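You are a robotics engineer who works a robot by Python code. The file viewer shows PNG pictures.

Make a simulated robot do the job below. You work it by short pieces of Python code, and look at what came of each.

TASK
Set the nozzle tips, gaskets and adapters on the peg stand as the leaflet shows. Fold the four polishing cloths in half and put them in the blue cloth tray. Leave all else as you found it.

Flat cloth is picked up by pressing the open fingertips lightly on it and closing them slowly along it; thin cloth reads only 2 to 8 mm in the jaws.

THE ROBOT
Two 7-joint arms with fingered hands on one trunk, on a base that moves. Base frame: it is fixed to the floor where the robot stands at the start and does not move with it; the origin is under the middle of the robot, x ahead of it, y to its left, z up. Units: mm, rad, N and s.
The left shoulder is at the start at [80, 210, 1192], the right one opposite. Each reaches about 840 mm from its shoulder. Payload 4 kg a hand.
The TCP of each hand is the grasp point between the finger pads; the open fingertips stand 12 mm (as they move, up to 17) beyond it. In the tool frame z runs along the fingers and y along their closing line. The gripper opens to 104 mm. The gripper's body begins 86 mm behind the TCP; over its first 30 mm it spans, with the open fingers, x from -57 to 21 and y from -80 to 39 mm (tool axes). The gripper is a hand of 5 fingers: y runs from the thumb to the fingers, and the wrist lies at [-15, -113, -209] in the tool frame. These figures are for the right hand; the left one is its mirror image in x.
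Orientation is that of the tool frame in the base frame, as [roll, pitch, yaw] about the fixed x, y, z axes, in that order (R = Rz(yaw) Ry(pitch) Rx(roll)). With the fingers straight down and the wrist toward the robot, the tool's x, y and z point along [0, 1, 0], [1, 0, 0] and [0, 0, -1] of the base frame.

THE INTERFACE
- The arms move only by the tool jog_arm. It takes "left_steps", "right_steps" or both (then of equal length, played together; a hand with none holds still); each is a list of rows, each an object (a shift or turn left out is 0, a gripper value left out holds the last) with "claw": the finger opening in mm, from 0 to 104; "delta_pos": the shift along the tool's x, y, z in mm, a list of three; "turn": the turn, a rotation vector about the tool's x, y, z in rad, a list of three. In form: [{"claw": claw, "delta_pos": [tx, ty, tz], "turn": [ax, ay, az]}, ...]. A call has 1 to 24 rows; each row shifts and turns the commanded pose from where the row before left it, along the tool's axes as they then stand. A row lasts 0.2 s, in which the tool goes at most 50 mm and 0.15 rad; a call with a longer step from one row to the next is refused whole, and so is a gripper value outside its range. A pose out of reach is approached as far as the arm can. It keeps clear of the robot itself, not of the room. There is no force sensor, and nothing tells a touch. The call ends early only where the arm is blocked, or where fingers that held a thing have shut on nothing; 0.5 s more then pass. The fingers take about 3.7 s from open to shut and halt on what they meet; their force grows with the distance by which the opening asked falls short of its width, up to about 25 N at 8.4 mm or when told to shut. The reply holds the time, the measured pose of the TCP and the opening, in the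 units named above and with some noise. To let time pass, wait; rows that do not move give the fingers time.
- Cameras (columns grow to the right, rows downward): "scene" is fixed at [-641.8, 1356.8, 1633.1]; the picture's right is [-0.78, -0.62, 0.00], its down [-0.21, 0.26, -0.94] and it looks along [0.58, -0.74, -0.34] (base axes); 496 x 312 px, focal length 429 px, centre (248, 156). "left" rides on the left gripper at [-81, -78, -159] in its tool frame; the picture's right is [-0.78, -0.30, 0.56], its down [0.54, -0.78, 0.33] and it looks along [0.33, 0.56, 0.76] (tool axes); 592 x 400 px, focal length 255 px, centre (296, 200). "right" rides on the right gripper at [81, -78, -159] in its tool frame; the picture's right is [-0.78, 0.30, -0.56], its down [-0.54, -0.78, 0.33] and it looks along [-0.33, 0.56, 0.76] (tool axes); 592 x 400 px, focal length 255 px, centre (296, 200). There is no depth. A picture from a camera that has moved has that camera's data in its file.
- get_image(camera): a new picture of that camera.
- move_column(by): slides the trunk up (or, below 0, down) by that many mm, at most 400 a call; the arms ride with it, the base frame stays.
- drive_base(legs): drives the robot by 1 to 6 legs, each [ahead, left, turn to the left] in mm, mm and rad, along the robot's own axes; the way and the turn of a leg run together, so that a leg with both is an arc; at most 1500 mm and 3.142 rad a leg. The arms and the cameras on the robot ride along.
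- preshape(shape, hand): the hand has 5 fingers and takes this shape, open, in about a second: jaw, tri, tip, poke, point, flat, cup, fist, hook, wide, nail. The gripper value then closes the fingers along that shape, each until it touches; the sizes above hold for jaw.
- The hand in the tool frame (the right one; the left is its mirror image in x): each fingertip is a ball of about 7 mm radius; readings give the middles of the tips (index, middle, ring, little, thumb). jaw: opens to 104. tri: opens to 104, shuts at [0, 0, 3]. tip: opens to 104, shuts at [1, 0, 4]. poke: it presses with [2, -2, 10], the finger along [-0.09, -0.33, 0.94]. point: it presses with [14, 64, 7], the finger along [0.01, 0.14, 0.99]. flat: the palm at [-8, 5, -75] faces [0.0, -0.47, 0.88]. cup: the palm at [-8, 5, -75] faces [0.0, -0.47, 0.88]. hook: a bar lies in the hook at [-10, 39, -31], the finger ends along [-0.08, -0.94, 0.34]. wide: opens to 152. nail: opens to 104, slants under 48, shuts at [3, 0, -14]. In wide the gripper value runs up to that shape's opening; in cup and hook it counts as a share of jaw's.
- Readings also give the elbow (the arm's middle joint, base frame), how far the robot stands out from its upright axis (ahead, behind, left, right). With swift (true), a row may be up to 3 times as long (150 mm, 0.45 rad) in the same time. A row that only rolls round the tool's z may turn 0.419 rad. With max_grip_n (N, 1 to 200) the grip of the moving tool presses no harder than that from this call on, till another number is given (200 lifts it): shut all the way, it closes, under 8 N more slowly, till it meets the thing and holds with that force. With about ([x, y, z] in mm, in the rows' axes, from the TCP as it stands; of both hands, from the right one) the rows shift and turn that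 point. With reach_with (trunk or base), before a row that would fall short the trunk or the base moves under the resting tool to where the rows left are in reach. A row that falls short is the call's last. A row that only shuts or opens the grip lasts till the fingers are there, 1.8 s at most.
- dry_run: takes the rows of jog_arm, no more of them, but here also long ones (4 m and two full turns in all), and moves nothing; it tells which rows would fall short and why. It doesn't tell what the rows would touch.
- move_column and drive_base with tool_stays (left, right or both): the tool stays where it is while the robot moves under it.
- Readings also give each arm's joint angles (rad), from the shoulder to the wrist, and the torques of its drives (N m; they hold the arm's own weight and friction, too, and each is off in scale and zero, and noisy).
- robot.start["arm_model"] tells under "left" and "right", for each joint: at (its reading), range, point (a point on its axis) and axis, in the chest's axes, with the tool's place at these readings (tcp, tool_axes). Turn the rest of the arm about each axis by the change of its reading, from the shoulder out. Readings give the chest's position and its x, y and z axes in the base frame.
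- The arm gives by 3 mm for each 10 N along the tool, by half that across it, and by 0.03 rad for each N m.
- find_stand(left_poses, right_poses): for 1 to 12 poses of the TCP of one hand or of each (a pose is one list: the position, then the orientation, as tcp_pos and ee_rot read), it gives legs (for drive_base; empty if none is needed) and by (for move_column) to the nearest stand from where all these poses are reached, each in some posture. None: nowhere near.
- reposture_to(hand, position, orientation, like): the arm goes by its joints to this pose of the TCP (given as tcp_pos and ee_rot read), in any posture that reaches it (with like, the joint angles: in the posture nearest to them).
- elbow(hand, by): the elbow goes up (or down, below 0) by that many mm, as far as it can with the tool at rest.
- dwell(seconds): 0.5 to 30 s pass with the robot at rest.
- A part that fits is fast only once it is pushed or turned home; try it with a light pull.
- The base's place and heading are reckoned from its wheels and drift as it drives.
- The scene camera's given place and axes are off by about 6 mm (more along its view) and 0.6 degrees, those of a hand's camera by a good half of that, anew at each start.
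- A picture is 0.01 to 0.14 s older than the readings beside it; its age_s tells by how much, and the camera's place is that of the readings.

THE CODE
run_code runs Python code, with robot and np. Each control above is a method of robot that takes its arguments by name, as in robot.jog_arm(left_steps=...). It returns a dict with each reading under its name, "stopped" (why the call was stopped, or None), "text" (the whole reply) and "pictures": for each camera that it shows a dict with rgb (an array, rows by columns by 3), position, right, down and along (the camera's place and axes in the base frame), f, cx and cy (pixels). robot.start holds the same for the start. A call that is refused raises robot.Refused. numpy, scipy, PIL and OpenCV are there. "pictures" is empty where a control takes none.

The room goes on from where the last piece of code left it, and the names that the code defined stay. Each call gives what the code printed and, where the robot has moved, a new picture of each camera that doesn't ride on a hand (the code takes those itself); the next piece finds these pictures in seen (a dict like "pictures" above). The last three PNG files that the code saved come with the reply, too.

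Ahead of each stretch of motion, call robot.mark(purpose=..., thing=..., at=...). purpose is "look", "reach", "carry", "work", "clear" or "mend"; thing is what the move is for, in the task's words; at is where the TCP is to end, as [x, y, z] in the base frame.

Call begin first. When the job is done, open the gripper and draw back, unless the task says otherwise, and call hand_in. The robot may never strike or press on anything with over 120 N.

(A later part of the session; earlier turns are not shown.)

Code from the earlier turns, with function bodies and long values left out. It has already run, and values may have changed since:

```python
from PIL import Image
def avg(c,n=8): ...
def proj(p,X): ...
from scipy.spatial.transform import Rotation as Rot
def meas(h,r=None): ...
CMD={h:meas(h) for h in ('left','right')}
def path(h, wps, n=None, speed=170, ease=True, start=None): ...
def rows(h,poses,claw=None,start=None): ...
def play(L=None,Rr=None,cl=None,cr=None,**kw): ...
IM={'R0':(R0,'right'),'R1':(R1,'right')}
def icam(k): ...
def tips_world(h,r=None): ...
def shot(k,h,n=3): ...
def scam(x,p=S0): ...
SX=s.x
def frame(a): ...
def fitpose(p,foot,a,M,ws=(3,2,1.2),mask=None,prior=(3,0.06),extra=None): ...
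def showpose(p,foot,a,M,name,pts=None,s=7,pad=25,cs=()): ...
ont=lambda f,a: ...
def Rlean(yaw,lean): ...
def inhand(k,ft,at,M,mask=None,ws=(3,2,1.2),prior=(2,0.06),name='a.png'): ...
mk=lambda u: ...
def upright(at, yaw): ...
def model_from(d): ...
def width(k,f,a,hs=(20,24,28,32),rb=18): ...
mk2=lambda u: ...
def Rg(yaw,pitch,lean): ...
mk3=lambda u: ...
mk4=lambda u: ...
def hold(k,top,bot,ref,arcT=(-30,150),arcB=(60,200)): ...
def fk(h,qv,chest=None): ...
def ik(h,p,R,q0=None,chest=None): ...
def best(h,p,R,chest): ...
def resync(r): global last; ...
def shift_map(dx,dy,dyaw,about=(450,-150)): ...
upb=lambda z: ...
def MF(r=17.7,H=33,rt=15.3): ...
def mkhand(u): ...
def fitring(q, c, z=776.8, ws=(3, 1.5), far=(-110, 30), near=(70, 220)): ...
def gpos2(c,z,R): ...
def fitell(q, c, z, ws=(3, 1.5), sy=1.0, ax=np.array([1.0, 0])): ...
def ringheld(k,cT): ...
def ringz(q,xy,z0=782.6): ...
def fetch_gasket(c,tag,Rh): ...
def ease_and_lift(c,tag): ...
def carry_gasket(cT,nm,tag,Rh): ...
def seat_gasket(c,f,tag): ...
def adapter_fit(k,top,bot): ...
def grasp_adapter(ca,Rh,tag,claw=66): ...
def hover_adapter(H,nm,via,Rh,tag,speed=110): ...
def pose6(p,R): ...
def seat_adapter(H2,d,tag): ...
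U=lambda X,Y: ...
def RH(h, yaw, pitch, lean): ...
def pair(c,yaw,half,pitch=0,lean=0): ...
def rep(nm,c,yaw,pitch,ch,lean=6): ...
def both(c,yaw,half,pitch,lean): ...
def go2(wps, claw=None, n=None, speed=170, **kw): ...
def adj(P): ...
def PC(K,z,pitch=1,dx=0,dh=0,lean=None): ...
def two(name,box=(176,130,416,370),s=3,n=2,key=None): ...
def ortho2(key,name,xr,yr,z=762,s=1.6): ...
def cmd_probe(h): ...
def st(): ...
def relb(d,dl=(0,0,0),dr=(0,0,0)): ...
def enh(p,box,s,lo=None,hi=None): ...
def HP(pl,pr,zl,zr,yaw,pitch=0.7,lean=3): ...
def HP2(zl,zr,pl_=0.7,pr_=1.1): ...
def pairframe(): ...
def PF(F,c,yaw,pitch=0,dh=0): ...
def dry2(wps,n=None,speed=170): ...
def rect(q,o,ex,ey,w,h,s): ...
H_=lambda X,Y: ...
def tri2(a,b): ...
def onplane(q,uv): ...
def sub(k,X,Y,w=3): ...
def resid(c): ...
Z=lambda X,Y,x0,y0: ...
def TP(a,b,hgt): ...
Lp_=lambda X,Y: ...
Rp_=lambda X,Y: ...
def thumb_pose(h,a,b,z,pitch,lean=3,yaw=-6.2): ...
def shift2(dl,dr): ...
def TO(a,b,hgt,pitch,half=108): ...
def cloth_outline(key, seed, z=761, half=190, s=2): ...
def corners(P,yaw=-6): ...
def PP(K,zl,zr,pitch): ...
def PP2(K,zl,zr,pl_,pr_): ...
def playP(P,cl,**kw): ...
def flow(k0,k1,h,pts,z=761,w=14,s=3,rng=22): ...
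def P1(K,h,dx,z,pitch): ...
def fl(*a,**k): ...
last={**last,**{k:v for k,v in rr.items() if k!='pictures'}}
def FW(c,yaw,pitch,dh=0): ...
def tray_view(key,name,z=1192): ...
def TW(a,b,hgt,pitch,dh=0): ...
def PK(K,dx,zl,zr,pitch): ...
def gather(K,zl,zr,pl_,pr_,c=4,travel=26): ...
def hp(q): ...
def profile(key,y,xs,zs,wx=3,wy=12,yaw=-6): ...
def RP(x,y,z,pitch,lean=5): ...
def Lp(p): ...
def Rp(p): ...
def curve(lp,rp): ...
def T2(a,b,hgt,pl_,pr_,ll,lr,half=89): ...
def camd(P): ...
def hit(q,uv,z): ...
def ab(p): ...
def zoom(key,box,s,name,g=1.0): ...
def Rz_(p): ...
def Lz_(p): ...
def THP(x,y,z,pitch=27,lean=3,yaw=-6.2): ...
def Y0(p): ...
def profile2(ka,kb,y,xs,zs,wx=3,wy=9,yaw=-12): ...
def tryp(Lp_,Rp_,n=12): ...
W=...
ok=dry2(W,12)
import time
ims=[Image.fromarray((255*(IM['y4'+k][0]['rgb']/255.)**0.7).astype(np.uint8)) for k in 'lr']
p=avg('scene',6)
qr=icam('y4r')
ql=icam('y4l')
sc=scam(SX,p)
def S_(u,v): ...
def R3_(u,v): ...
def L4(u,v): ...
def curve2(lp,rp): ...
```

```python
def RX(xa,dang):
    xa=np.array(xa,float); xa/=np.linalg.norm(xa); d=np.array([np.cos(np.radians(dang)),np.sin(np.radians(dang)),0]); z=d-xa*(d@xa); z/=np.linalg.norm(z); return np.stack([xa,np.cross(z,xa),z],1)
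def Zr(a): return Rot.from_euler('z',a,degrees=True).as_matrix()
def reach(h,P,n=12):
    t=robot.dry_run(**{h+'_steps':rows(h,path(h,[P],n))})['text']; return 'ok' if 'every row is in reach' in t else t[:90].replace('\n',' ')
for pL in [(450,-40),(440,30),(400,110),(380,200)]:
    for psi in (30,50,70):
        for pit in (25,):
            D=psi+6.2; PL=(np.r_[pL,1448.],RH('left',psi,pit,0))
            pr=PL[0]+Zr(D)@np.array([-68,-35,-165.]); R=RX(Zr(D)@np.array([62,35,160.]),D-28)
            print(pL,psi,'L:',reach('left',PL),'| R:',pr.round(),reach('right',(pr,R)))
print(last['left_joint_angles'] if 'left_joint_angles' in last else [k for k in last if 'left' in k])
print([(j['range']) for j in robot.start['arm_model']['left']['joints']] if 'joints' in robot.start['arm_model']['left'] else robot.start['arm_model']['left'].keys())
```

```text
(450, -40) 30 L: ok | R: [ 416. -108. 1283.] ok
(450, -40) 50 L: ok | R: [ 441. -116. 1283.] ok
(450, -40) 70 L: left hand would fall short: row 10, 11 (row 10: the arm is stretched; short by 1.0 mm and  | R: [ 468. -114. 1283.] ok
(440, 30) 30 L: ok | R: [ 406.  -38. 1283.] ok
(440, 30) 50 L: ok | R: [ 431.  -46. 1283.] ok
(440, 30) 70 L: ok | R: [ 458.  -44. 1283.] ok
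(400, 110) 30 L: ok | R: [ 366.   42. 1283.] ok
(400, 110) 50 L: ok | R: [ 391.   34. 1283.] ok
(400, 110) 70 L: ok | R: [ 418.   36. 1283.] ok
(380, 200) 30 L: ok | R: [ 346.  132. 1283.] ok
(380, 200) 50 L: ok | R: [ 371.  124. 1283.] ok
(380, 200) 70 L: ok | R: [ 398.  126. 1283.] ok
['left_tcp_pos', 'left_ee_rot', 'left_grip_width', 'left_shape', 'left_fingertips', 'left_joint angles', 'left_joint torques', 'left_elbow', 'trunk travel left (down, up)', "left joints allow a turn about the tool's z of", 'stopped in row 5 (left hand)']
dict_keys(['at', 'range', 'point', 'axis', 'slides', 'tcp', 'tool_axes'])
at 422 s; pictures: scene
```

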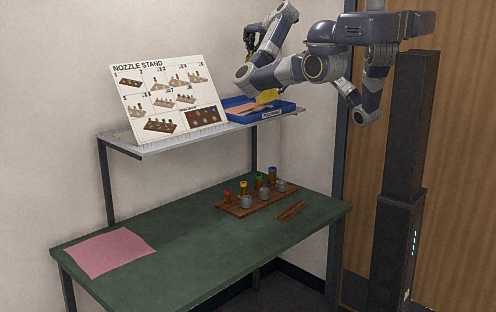

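```python
D=68.2; PL=(np.array([432.,-10,1448]),RH('left',62,25,0))
Rr_=RX(Zr(D)@np.array([62,35,160.]),D-28); pr=PL[0]+Zr(D)@np.array([-68,-35,-165.]); pre=pr-92*Rr_[:,2]+[0,0,-8]
print(pr,pre,Rr_.round(2))
W=[{'left':PL,'right':(pre,Rr_)}]
ok=dry2(W,15)
if ok:
    robot.mark(purpose='mend',thing='yellow polishing cloth',at=pre.round().tolist())
    L=path('left',[PL],15); Rr=path('right',[(pre,Rr_)],15)
    r=play(L,Rr,None,58)
    st(); time.sleep(2.0)
    shot('y5l','left',3); shot('y5r','right',3)
    ims=[Image.fromarray((255*(IM['y5'+k][0]['rgb']/255.)**0.75).astype(np.uint8)).resize((1184,800),Image.BICUBIC) for k in 'lr']
    ims[0].save('a.png'); ims[1].save('b.png')
    p=avg('scene',6); Image.fromarray(p['rgb'].astype(np.uint8)).crop((195,20,315,135)).resize((1080,1035),Image.BICUBIC).save('c.png')
```

```text
[ 439.24  -86.13 1283.  ] [ 366.11 -138.68 1293.84] [[-0.05  0.6   0.79]
 [ 0.4  -0.72  0.57]
 [ 0.91  0.35 -0.2 ]]
15 every row is in reach

left tcp [ 431.7   -7.7 1448.7] err [-0.3  2.3  0.7] roterr(mrad) [-0.  3. -2.] grip 0.0 elbow [106.0, -10.0, 1461.0]
right tcp [ 365.6 -136.9 1293.9] err [-0.51  1.78  0.06] roterr(mrad) [3. 1. 2.] grip 56.8 elbow [-142.0, -101.0, 1181.0]
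t 428.0 stopped None chest [-131.5, 35.4, 1460.1]
left [-0.3  2.3  0.7] [[438.7, -10.8, 1446.1], [424.0, -4.3, 1445.3], [426.3, -17.4, 1440.0]] [[-7.6, -0.6, 2.6], [8.4, -2.0, 2.9], [0.2, -13.7, 3.2]]
right [-0.5  1.8  0.1] [[390.3, -157.4, 1314.8], [391.4, -164.1, 1298.0], [346.5, -108.4, 1280.1]] [[9.6, 36.9, 3.6], [-8.5, 36.5, 4.1], [-0.2, -36.7, 4.0]]
at 429 s; pictures: scene, a.png, b.png, c.png
```

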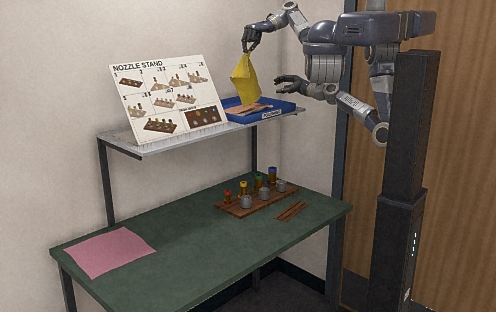

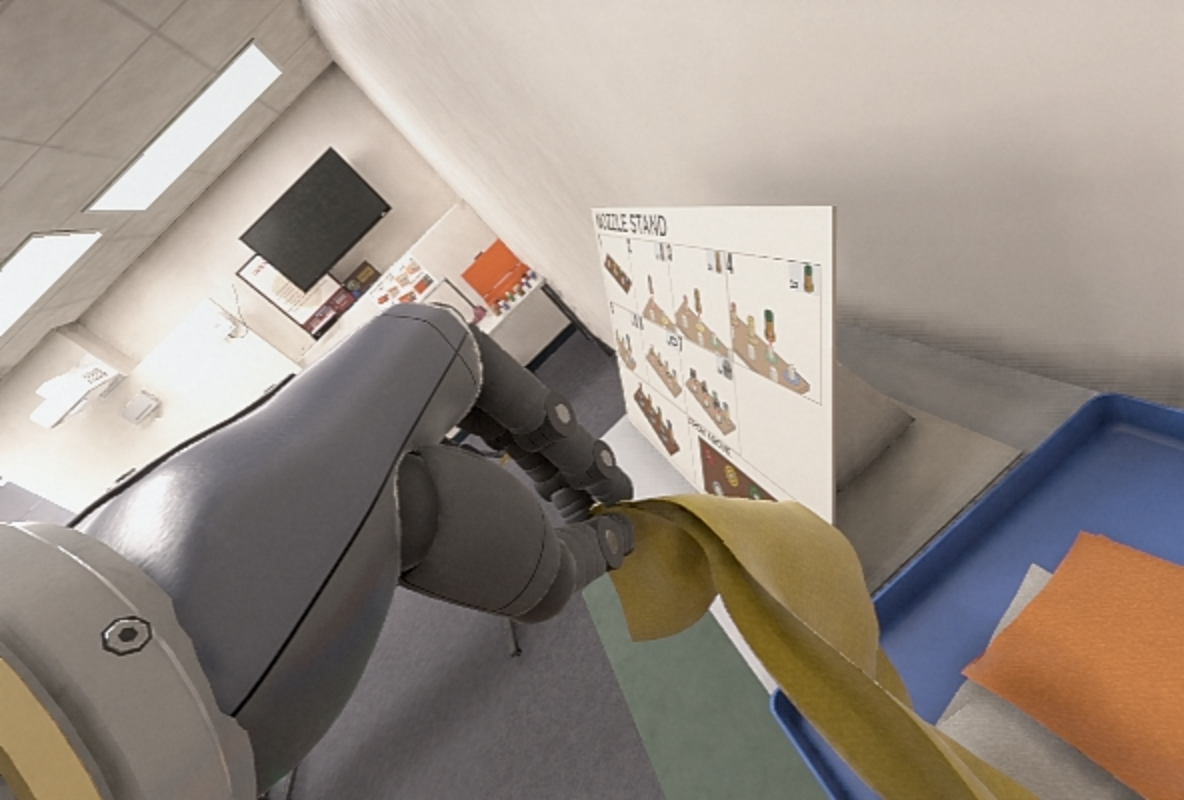

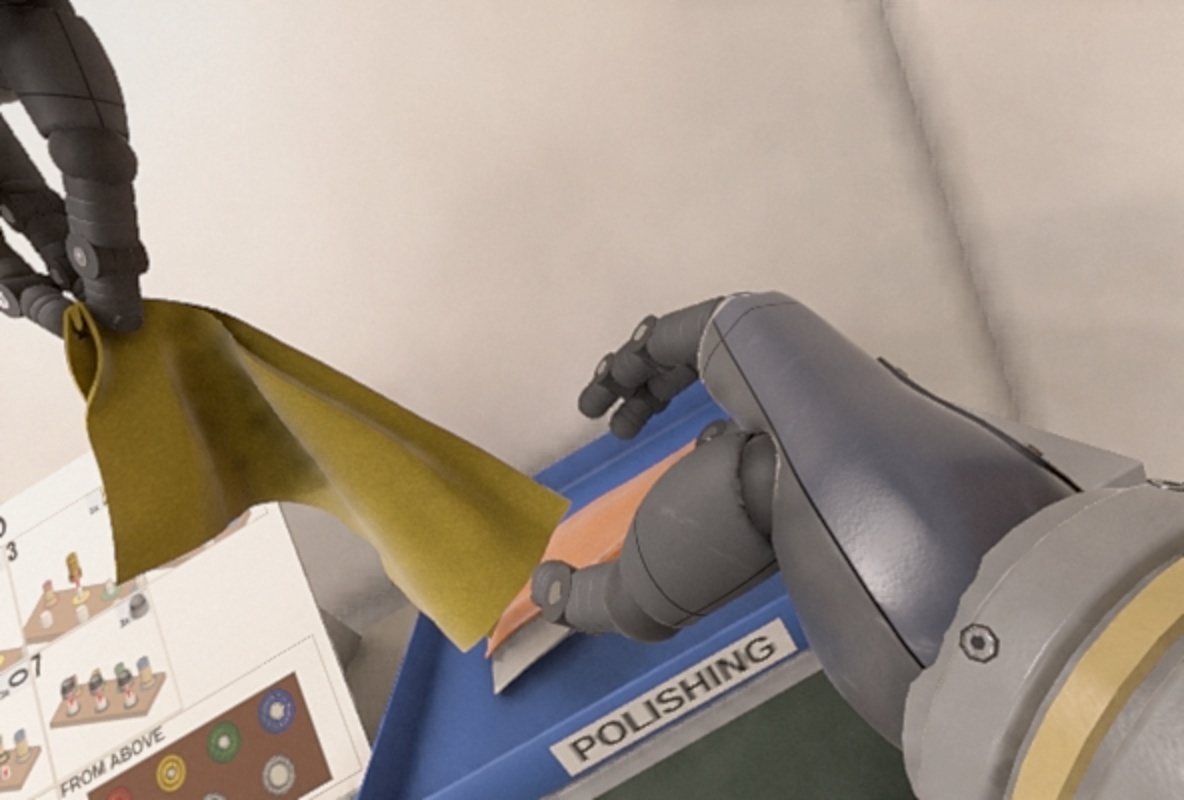

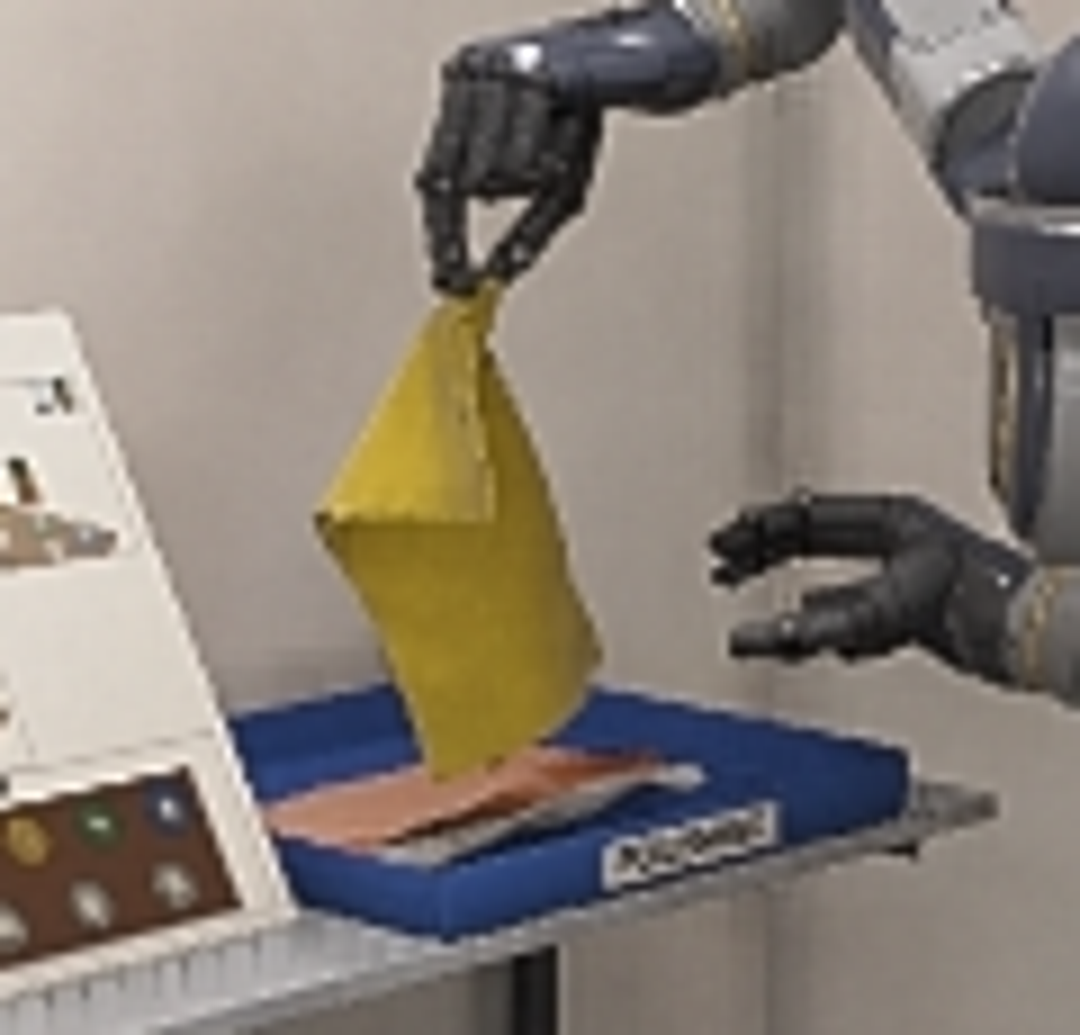

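```python
qr=icam('y5r'); ql=icam('y5l'); p=avg('scene',12); sc=scam(SX,p)
# align the scene camera on the two hands
Tl,Tr=tips_world('left'),tips_world('right')
print(proj(sc,Tl[[0,1,4]]).round(1),proj(sc,Tr[[0,1,4]]).round(1))
Image.fromarray((255*(p['rgb']/255.)**0.8).astype(np.uint8)).crop((222,40,292,115)).resize((1050,1125),Image.BICUBIC).save('c.png')
shot('y5r','right',8)
zoom('y5r',(20,130,320,350),5,'b.png',0.7)
def S9(u,v): return np.array([195+u/9-.5,20+v/9-.5])
for nm,a,b in (('P2',S9(601,660),(571,502)),('botcorner',S9(437,782),(467,650)),('NL',S9(492,520),(117,584))):
    print(nm,tri2((sc,a+[1,-1]),(qr,np.array(b)/2-.25)))
print(qr['position'])
```

```text
[[245.9  49.2]
 [247.8  49.8]
 [249.4  50.8]] [[276.4  78.5]
 [277.   82.2]
 [278.3  89.6]]
P2 (array([ 440.37, -124.24, 1257.9 ]), [array([-0.1, -0.2]), array([0.5, 0.7])])
botcorner (array([ 461.21,  -25.84, 1210.71]), [array([0.2, 0.5]), array([-1.2, -1.7])])
NL (array([ 389.5 ,   25.87, 1350.86]), [array([-0. , -0.6]), array([1.7, 2.5])])
[ 186.29 -138.25 1371.43]
at 429 s; pictures: c.png, b.png
```

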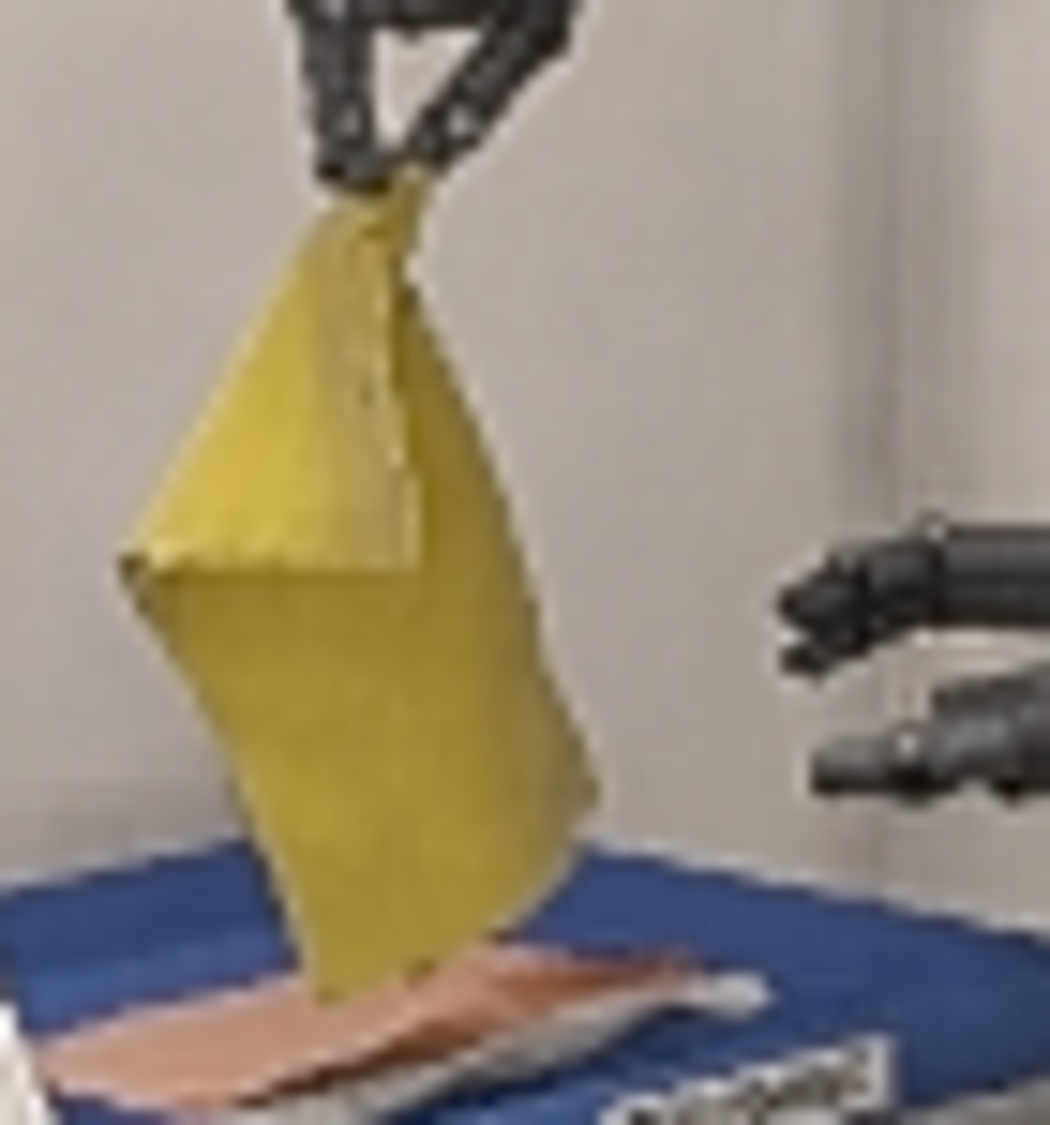

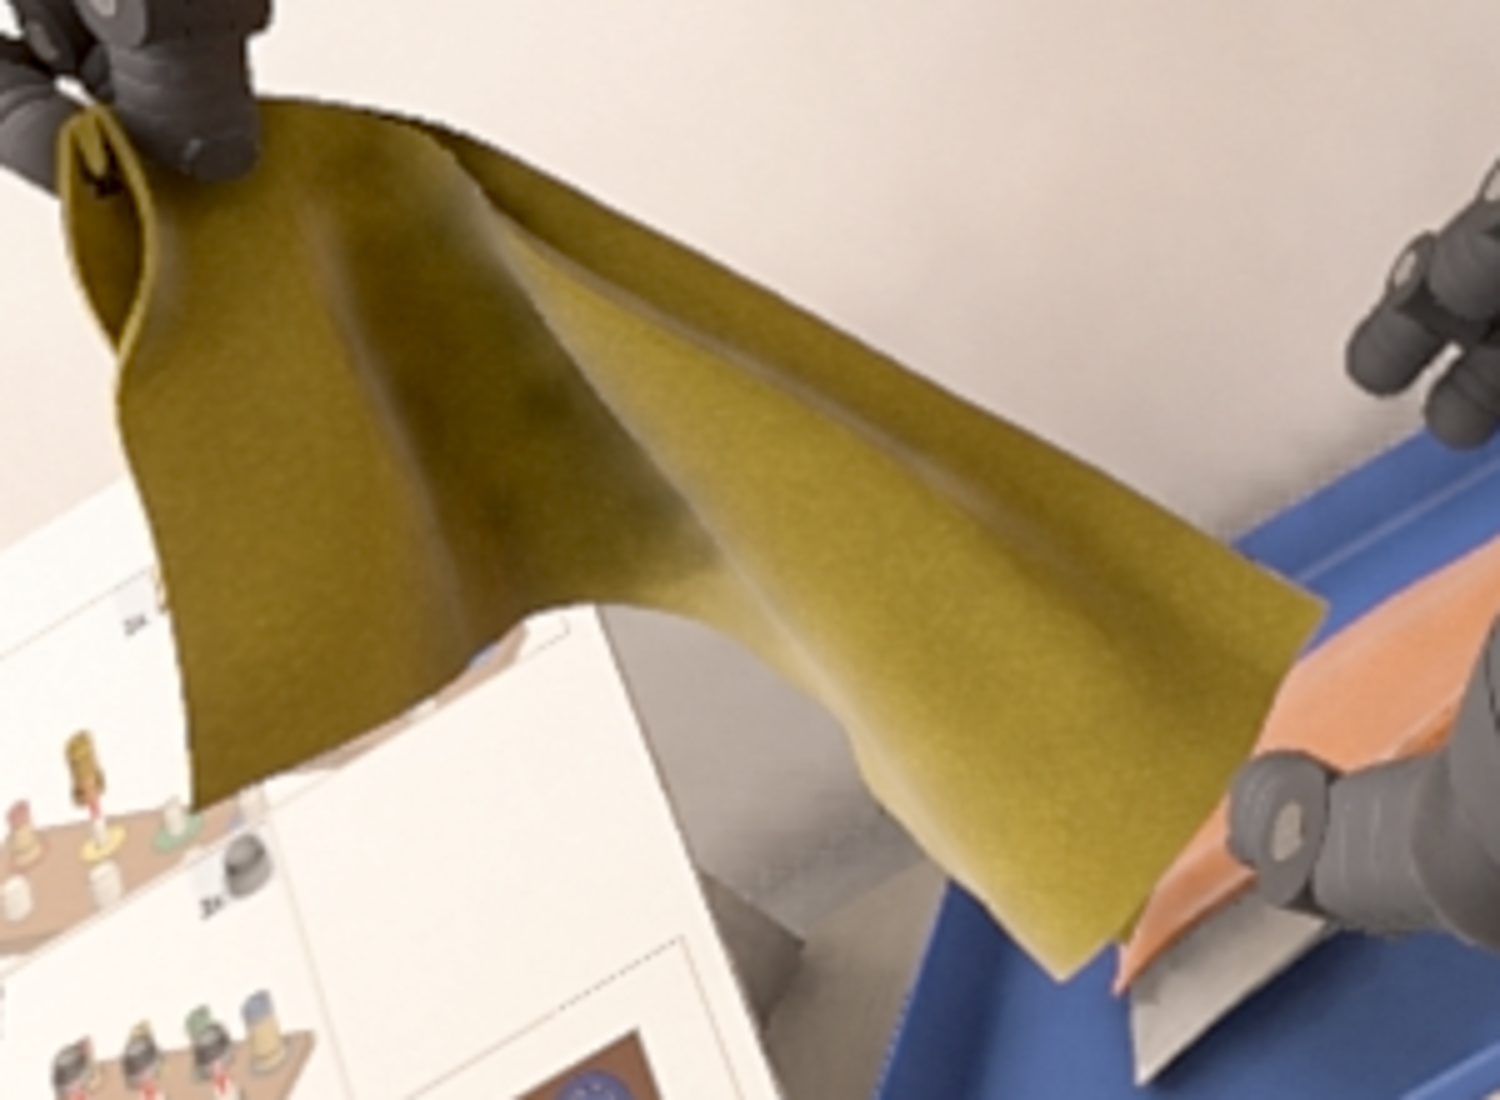

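```python
def S15(u,v): return np.array([222+u/15-.5,40+v/15-.5])
print('thumbs: obs',S15(835,775),'pred',proj(sc,Tr[4][None])[0],'| idx obs',S15(800,605),proj(sc,Tr[0][None])[0],'| Lfing obs',S15(355,165),proj(sc,Tl[:2]).mean(0))
def R5(u,v): return np.array([20+u/5-.4,130+v/5-.4])
def curve3(qa,fa,lp,qb,fb,rp,off=(0,0)):
    lp=np.array(lp,float); t=np.linspace(0,len(lp)-1,300); C=np.stack([np.interp(t,np.arange(len(lp)),lp[:,i]) for i in (0,1)],1); out=[]
    for b in rp:
        res=[tri2((qa,fa(*a)+off),(qb,fb(*b))) for a in C]; e=[np.abs(r_[1]).sum() for r_ in res]; i=int(np.argmin(e))
        print('  ',b,C[i].round(),res[i][0].round(1),round(e[i],2)); out.append(res[i][0])
    return np.array(out)
off=np.array([0.9,-0.8])
E=curve3(sc,S15,[(602,800),(575,850),(540,895),(480,945),(420,975),(328,1002)],qr,R5,[(1328,607),(1280,690),(1230,790),(1150,900),(1120,940),(1063,980)],off)
print('len',np.linalg.norm(np.diff(E,axis=0),axis=1).cumsum())
print('crease'); C_=curve3(sc,S15,[(420,290),(470,390),(515,500),(540,620),(570,720),(602,800)],qr,R5,[(700,260),(900,365),(1100,475),(1230,550),(1328,607)],off)
zoom('y5l',(330,220,592,400),5,'a.png',0.7)
```

```text
thumbs: obs [277.17  91.17] pred [278.25  89.59] | idx obs [274.83  79.83] [276.37  78.52] | Lfing obs [245.17  50.5 ] [246.86  49.49]
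   (1328, 607) [602. 800.] [ 439.2 -124.1 1257.7] 2.3
   (1280, 690) [590. 822.] [ 430.1 -107.  1253.8] 0.0
   (1230, 790) [557. 873.] [ 427.3  -87.6 1242.8] 0.0
   (1150, 900) [504. 925.] [ 426.6  -61.9 1232.6] 0.0
   (1120, 940) [481. 944.] [ 427.2  -52.1 1228.6] 0.2
   (1063, 980) [494. 933.] [ 415.8  -43.  1235. ] 0.0
len [19.73 42.26 69.99 80.56 96.41]
crease
   (700, 260) [459. 369.] [ 443.2  -63.1 1385. ] 0.0
   (900, 365) [511. 490.] [ 439.7  -81.9 1349.9] 0.2
   (1100, 475) [541. 624.] [ 442.7 -100.3 1309.7] 0.0
   (1230, 550) [569. 718.] [ 442.4 -113.5 1281.1] 0.2
   (1328, 607) [598. 791.] [ 439.8 -124.  1259. ] 0.0
at 429 s; pictures: a.png
```

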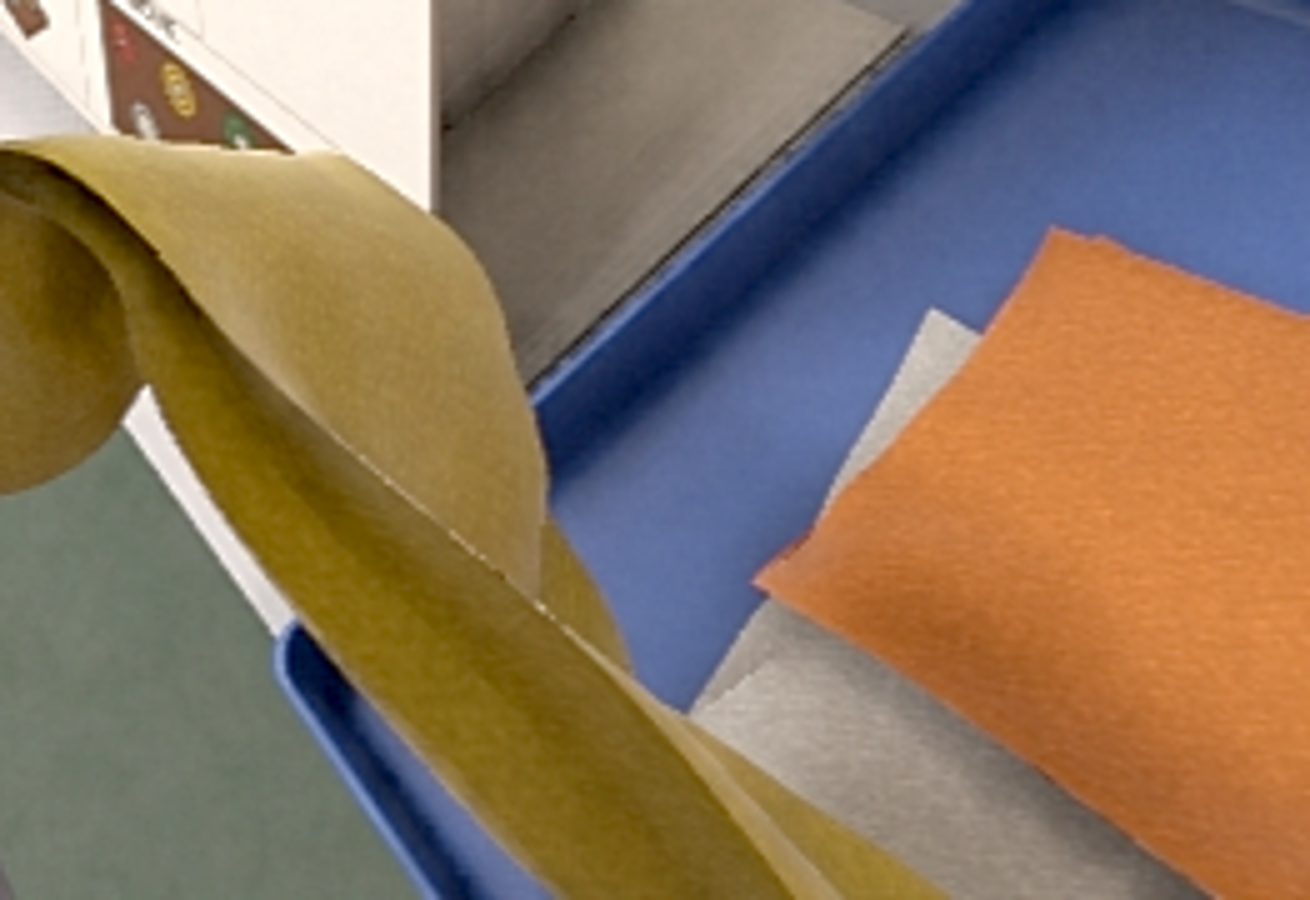

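```python
xa=np.array([0.0,0.44,0.90]); xa/=np.linalg.norm(xa); e1=np.array([1.,0,0]); e2=np.cross(xa,e1); print(e2)
dl=np.radians(48); za=np.cos(dl)*e1+np.sin(dl)*e2; ya=np.cross(za,xa); RG_=np.stack([xa,ya,za],1)
c0=np.array([439.5,-124,1258])+24*xa
E_=meas('right')[0]-CMD['right'][0]
tg=c0+10*za-2*ya-E_
W=[(tg-38*za-4*ya,RG_),(tg,RG_)]
ps=path('right',W,8); print(tg,robot.dry_run(right_steps=rows('right',ps))['text'][:40])
robot.mark(purpose='reach',thing='yellow polishing cloth',at=tg.round().tolist())
r=play(None,ps)
st(); time.sleep(1.0)
shot('y6l','left',3); shot('y6r','right',4)
zoom('y6r',(130,130,400,380),5,'b.png',0.7)
p=avg('scene',8); Image.fromarray((255*(p['rgb']/255.)**0.8).astype(np.uint8)).crop((222,40,292,115)).resize((1050,1125),Image.BICUBIC).save('c.png')
zoom('y6l',(330,220,592,400),4,'a.png',0.7)
```

```text
[ 0.    0.9  -0.44]
[ 445.22 -107.36 1275.65] every row is in reach
right fingertips a
right tcp [ 444.8 -105.8 1276.2] err [-0.42  1.56  0.55] roterr(mrad) [ 6. -3. -1.] grip 56.8 elbow [-50.0, -202.0, 1161.0]
t 431.3 stopped None chest [-130.9, 34.9, 1460.1]
left [0.2 1.4 0.2] [[439.2, -11.6, 1445.6], [424.5, -5.2, 1444.7], [426.9, -18.3, 1439.5]] [[-7.6, -0.6, 2.6], [8.4, -2.0, 2.9], [0.2, -13.7, 3.2]]
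right [-0.4  1.6  0.5] [[474.6, -121.5, 1294.5], [474.6, -128.8, 1277.9], [420.3, -81.1, 1264.0]] [[9.6, 36.9, 3.6], [-8.5, 36.5, 4.1], [-0.2, -36.7, 4.0]]
at 433 s; pictures: scene, b.png, c.png, a.png
```

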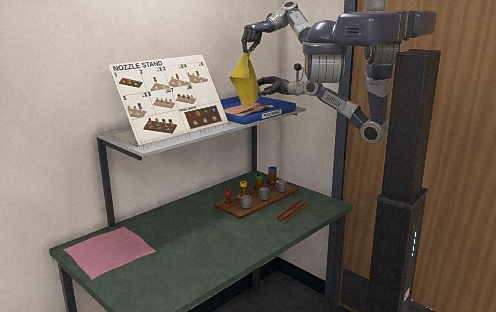

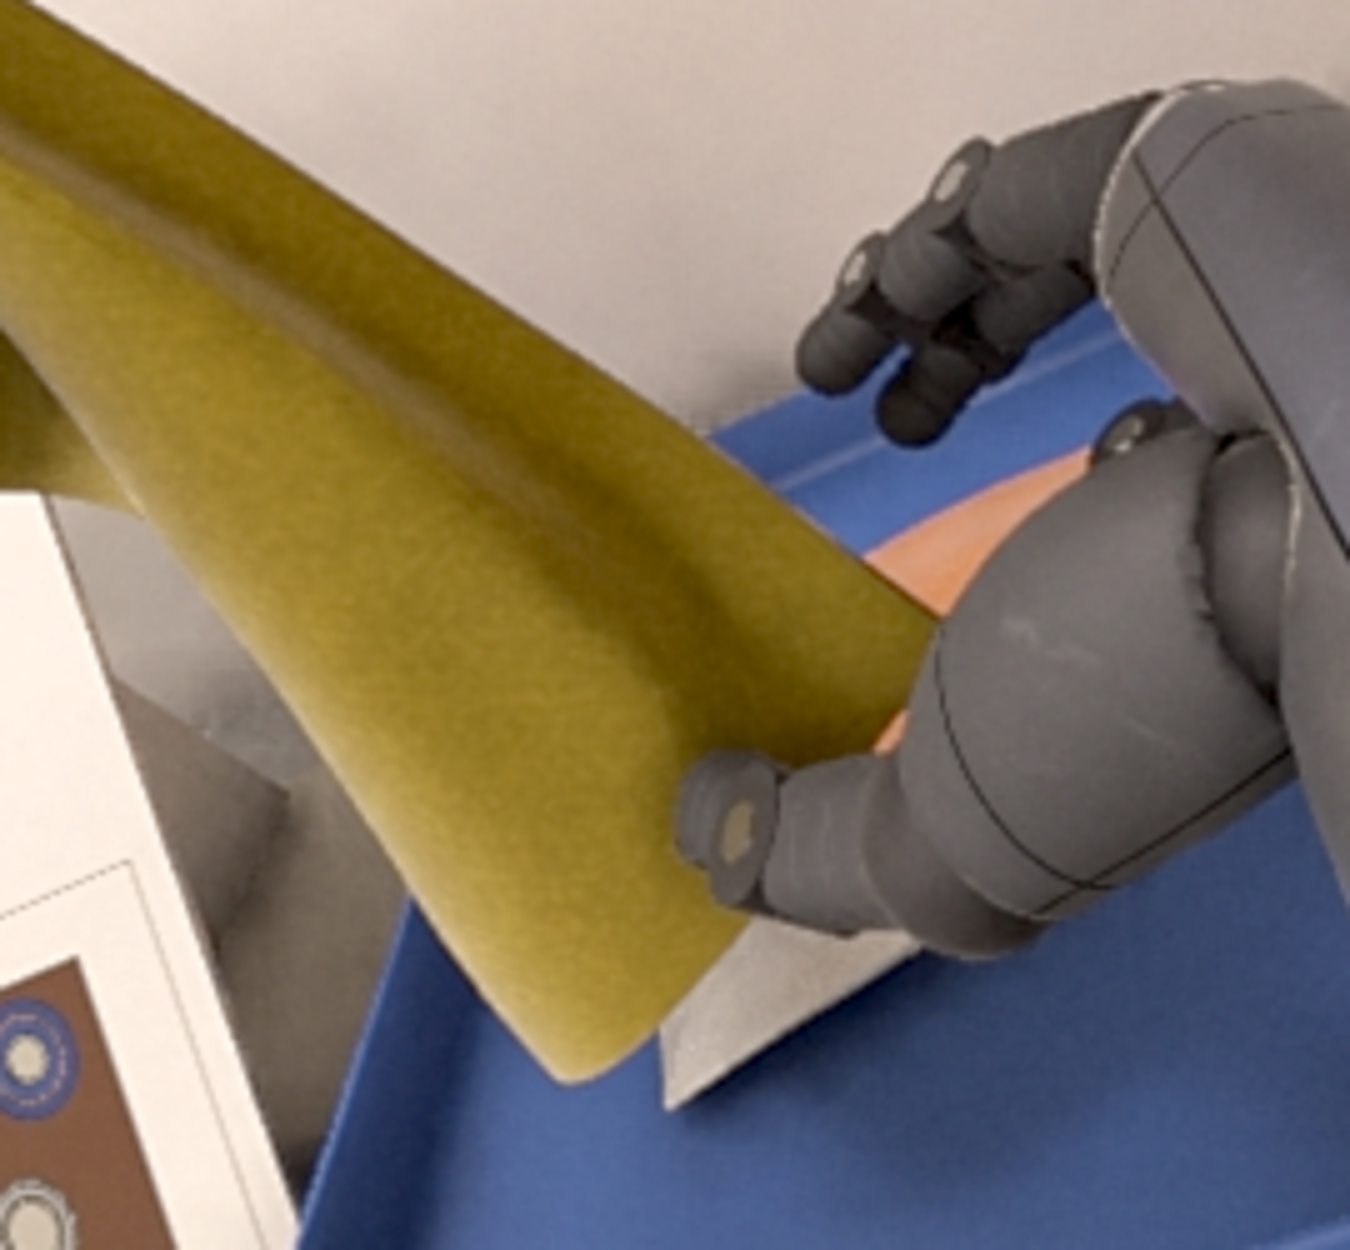

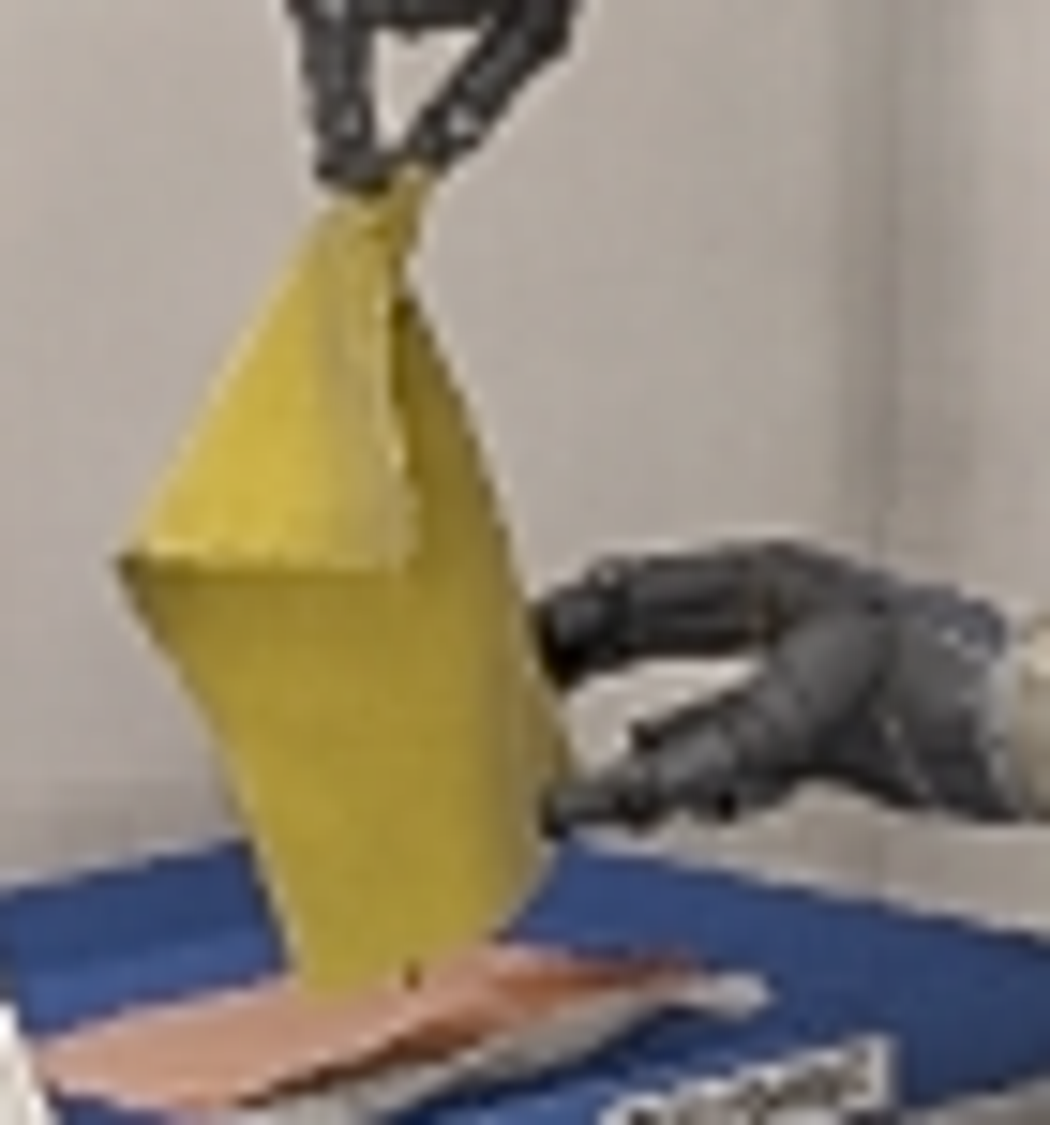

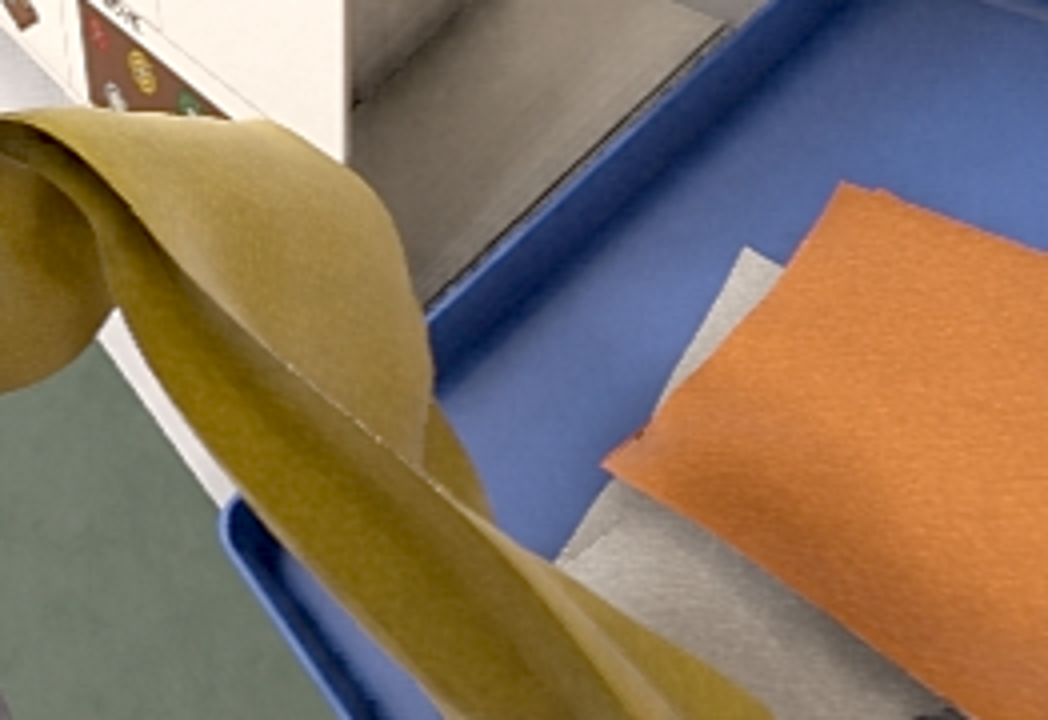

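```python
qr=icam('y6r')
def R6(u,v): return np.array([130+u/5-.4,130+v/5-.4])
pm,Rm_=meas('right')
off=np.array([1.2,-1.3])
X_=tri2((sc,S15(572,790)+off),(qr,R6(955,630))); print(X_,(X_[0]-pm)@Rm_)
C_=curve3(sc,S15,[(420,290),(465,390),(505,500),(530,610),(552,700),(572,790)],qr,R6,[(300,175),(500,300),(700,430),(860,555)],off)
print(((C_-pm)@Rm_).round(1))
E=curve3(sc,S15,[(572,790),(558,850),(530,895),(480,945),(420,975),(310,1000)],qr,R6,[(905,712),(875,750),(750,915),(660,1025),(610,1070),(570,1082)],off)
print(((E-pm)@Rm_).round(1))
```

```text
(array([ 441.33, -118.2 , 1259.84]), [array([0.4, 0.5]), array([-2.3, -2.7])]) [-20.12   0.12  -5.38]
   (300, 175) [489. 457.] [ 440.6  -75.3 1361.8] 0.1
   (500, 300) [515. 545.] [ 440.8  -87.6 1336. ] 0.1
   (700, 430) [539. 646.] [ 442.4 -100.9 1305.8] 0.0
   (860, 555) [562. 745.] [ 442.1 -111.7 1275.9] 0.0
[[90.4  3.5 -9.8]
 [61.8  3.5 -9.6]
 [28.8  3.9 -7.8]
 [-2.8  1.4 -5.7]]
   (905, 712) [560. 841.] [ 438.3 -105.9 1249.6] 0.0
   (875, 750) [558. 848.] [ 434.2  -99.6 1249.1] 0.0
   (750, 915) [518. 907.] [ 427.4  -71.4 1237.9] 0.0
   (660, 1025) [485. 940.] [ 423.6  -51.7 1231.7] 2.0
   (610, 1070) [480. 945.] [ 419.2  -43.8 1232.6] 1.7
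   (570, 1082) [507. 918.] [ 410.3  -43.5 1241.9] 0.0
[[-24.  -12.5   4.1]
 [-21.7 -19.5   5.7]
 [-19.5 -44.8  23.6]
 [-16.6 -61.4  36.2]
 [-12.3 -69.2  38.3]
 [ -3.8 -73.2  29.5]]
at 433 s; pictures: none, as the robot has not moved
```

```python
p0,R0_=CMD['right']; thw=p0+R0_@np.array([0,-36.7,4])
ps=[]
for i in range(1,12):
    R=Rot.from_rotvec(xa*np.radians(4*min(1,i/4))).as_matrix()@R0_
    ps.append((thw-R@np.array([0,-36.7+23*min(1,i/9),4]),R))
ps.append(ps[-1])
robot.mark(purpose='reach',thing='yellow polishing cloth',at=ps[-1][0].round().tolist())
r=play(None,ps,None,[0]*12,max_grip_n=13)
st(); time.sleep(0.7)
shot('y7l','left',3); shot('y7r','right',4)
zoom('y7r',(100,110,400,400),4,'b.png',0.7)
p=avg('scene',8); Image.fromarray((255*(p['rgb']/255.)**0.8).astype(np.uint8)).crop((222,40,292,115)).resize((1050,1125),Image.BICUBIC).save('c.png')
```

```text
right tcp [ 428.3  -91.6 1268.7] err [-0.66  1.44  0.05] roterr(mrad) [ 4. -3. -3.] grip 0.0 elbow [-61.0, -195.0, 1161.0]
t 435.7 stopped None chest [-131.1, 35.1, 1460.3]
left [0.2 1.6 0.3] [[439.2, -11.4, 1445.7], [424.5, -5.0, 1444.8], [426.9, -18.1, 1439.6]] [[-7.6, -0.6, 2.6], [8.4, -2.0, 2.9], [0.2, -13.7, 3.2]]
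right [-0.7  1.4  0. ] [[431.9, -85.4, 1277.8], [432.7, -92.6, 1260.3], [421.8, -83.0, 1265.0]] [[10.9, 1.9, 3.5], [-8.0, 1.7, 4.9], [0.4, -10.9, 3.4]]
at 437 s; pictures: scene, b.png, c.png
```

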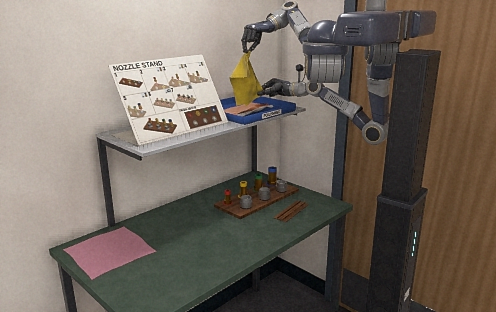

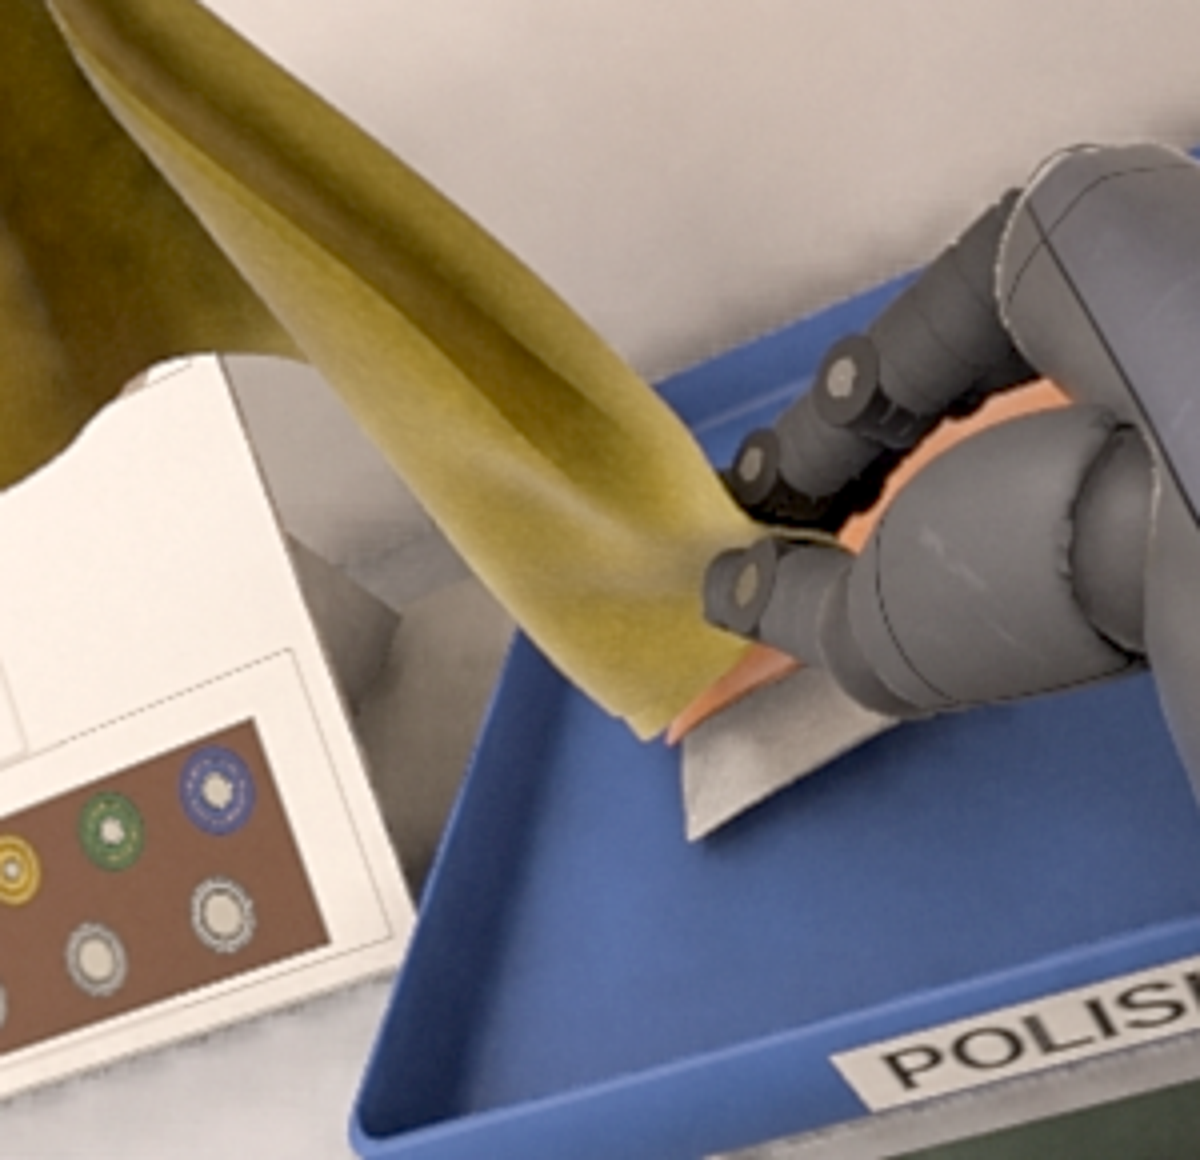

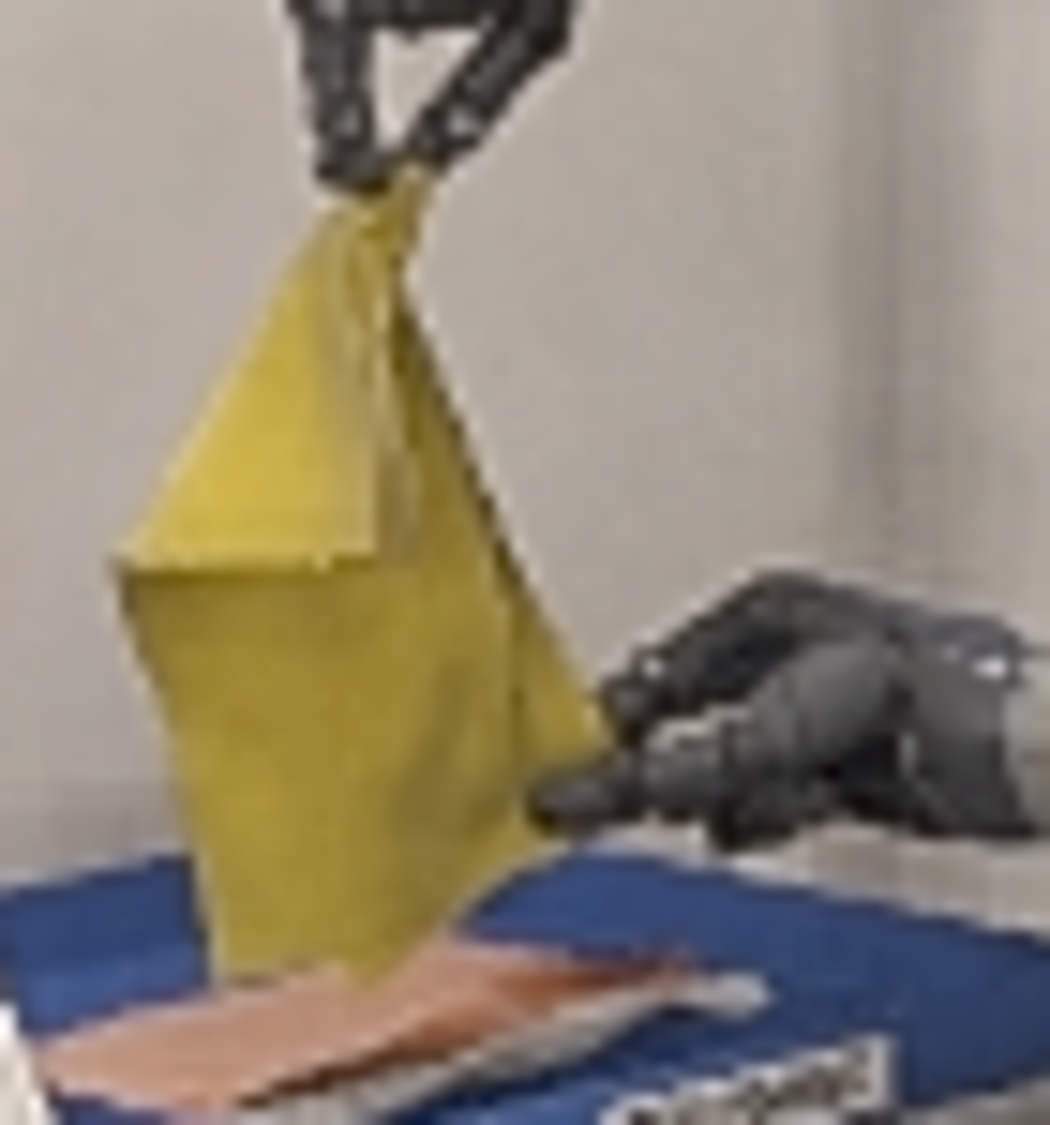

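```python
qr=icam('y7r'); pm,Rm_=meas('right'); pin=pm+Rm_@[0,-4.5,4]
def R7(u,v): return np.array([100+u/4-.375,110+v/4-.375])
for a in [(220,985),(370,988)]:
    for b in [(645,742),(622,716)]:
        X_=tri2((sc,S15(*a)+off),(qr,R7(*b))); print(a,b,X_[0].round(),X_[1],np.linalg.norm(X_[0]-pin).round(),((X_[0]-pm)@Rm_).round())
X_=tri2((sc,S15(615,760)+off),(qr,R7(850,550))); print('crest',X_,((X_[0]-pm)@Rm_).round())
p=avg('scene',16); a=p['rgb'].astype(float); yel=(a[...,0]+a[...,1])/2-a[...,2]; gr=a[...,1]-a[...,2]
I=Image.new('RGB',(1500,750)); I.paste(Image.fromarray((255*(a/255.)**0.8).astype(np.uint8)).crop((230,84,266,114)).resize((750,625),Image.LANCZOS),(0,0))
I.paste(Image.fromarray(np.clip((a[...,1]-0.5*a[...,0]-0.5*a[...,2])*4+60,0,255).astype(np.uint8)).crop((230,84,266,114)).resize((750,625),Image.LANCZOS).convert('RGB'),(750,0)); I.save('a.png')
shot('y7r','right',8); zoom('y7r',(220,220,340,330),10,'b.png',0.7)
```

```text
(220, 985) (645, 742) [ 483.  -19. 1207.] [array([1.8, 2.6]), array([ -7.2, -10.3])] 106.0 [-24. -14. 107.]
(220, 985) (622, 716) [ 486.  -17. 1210.] [array([1.2, 1.7]), array([-4.6, -6.8])] 106.0 [-20. -12. 108.]
(370, 988) (645, 742) [ 451.  -34. 1218.] [array([0.1, 0.1]), array([-0.4, -0.5])] 75.0 [-21. -28.  72.]
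(370, 988) (622, 716) [ 452.  -33. 1221.] [array([-0.5, -0.7]), array([2. , 3.1])] 74.0 [-17. -27.  73.]
crest (array([ 414.25, -103.21, 1272.58]), [array([0.6, 0.8]), array([-3.7, -4.9])]) [ -2.  -4. -18.]
at 437 s; pictures: a.png, b.png
```

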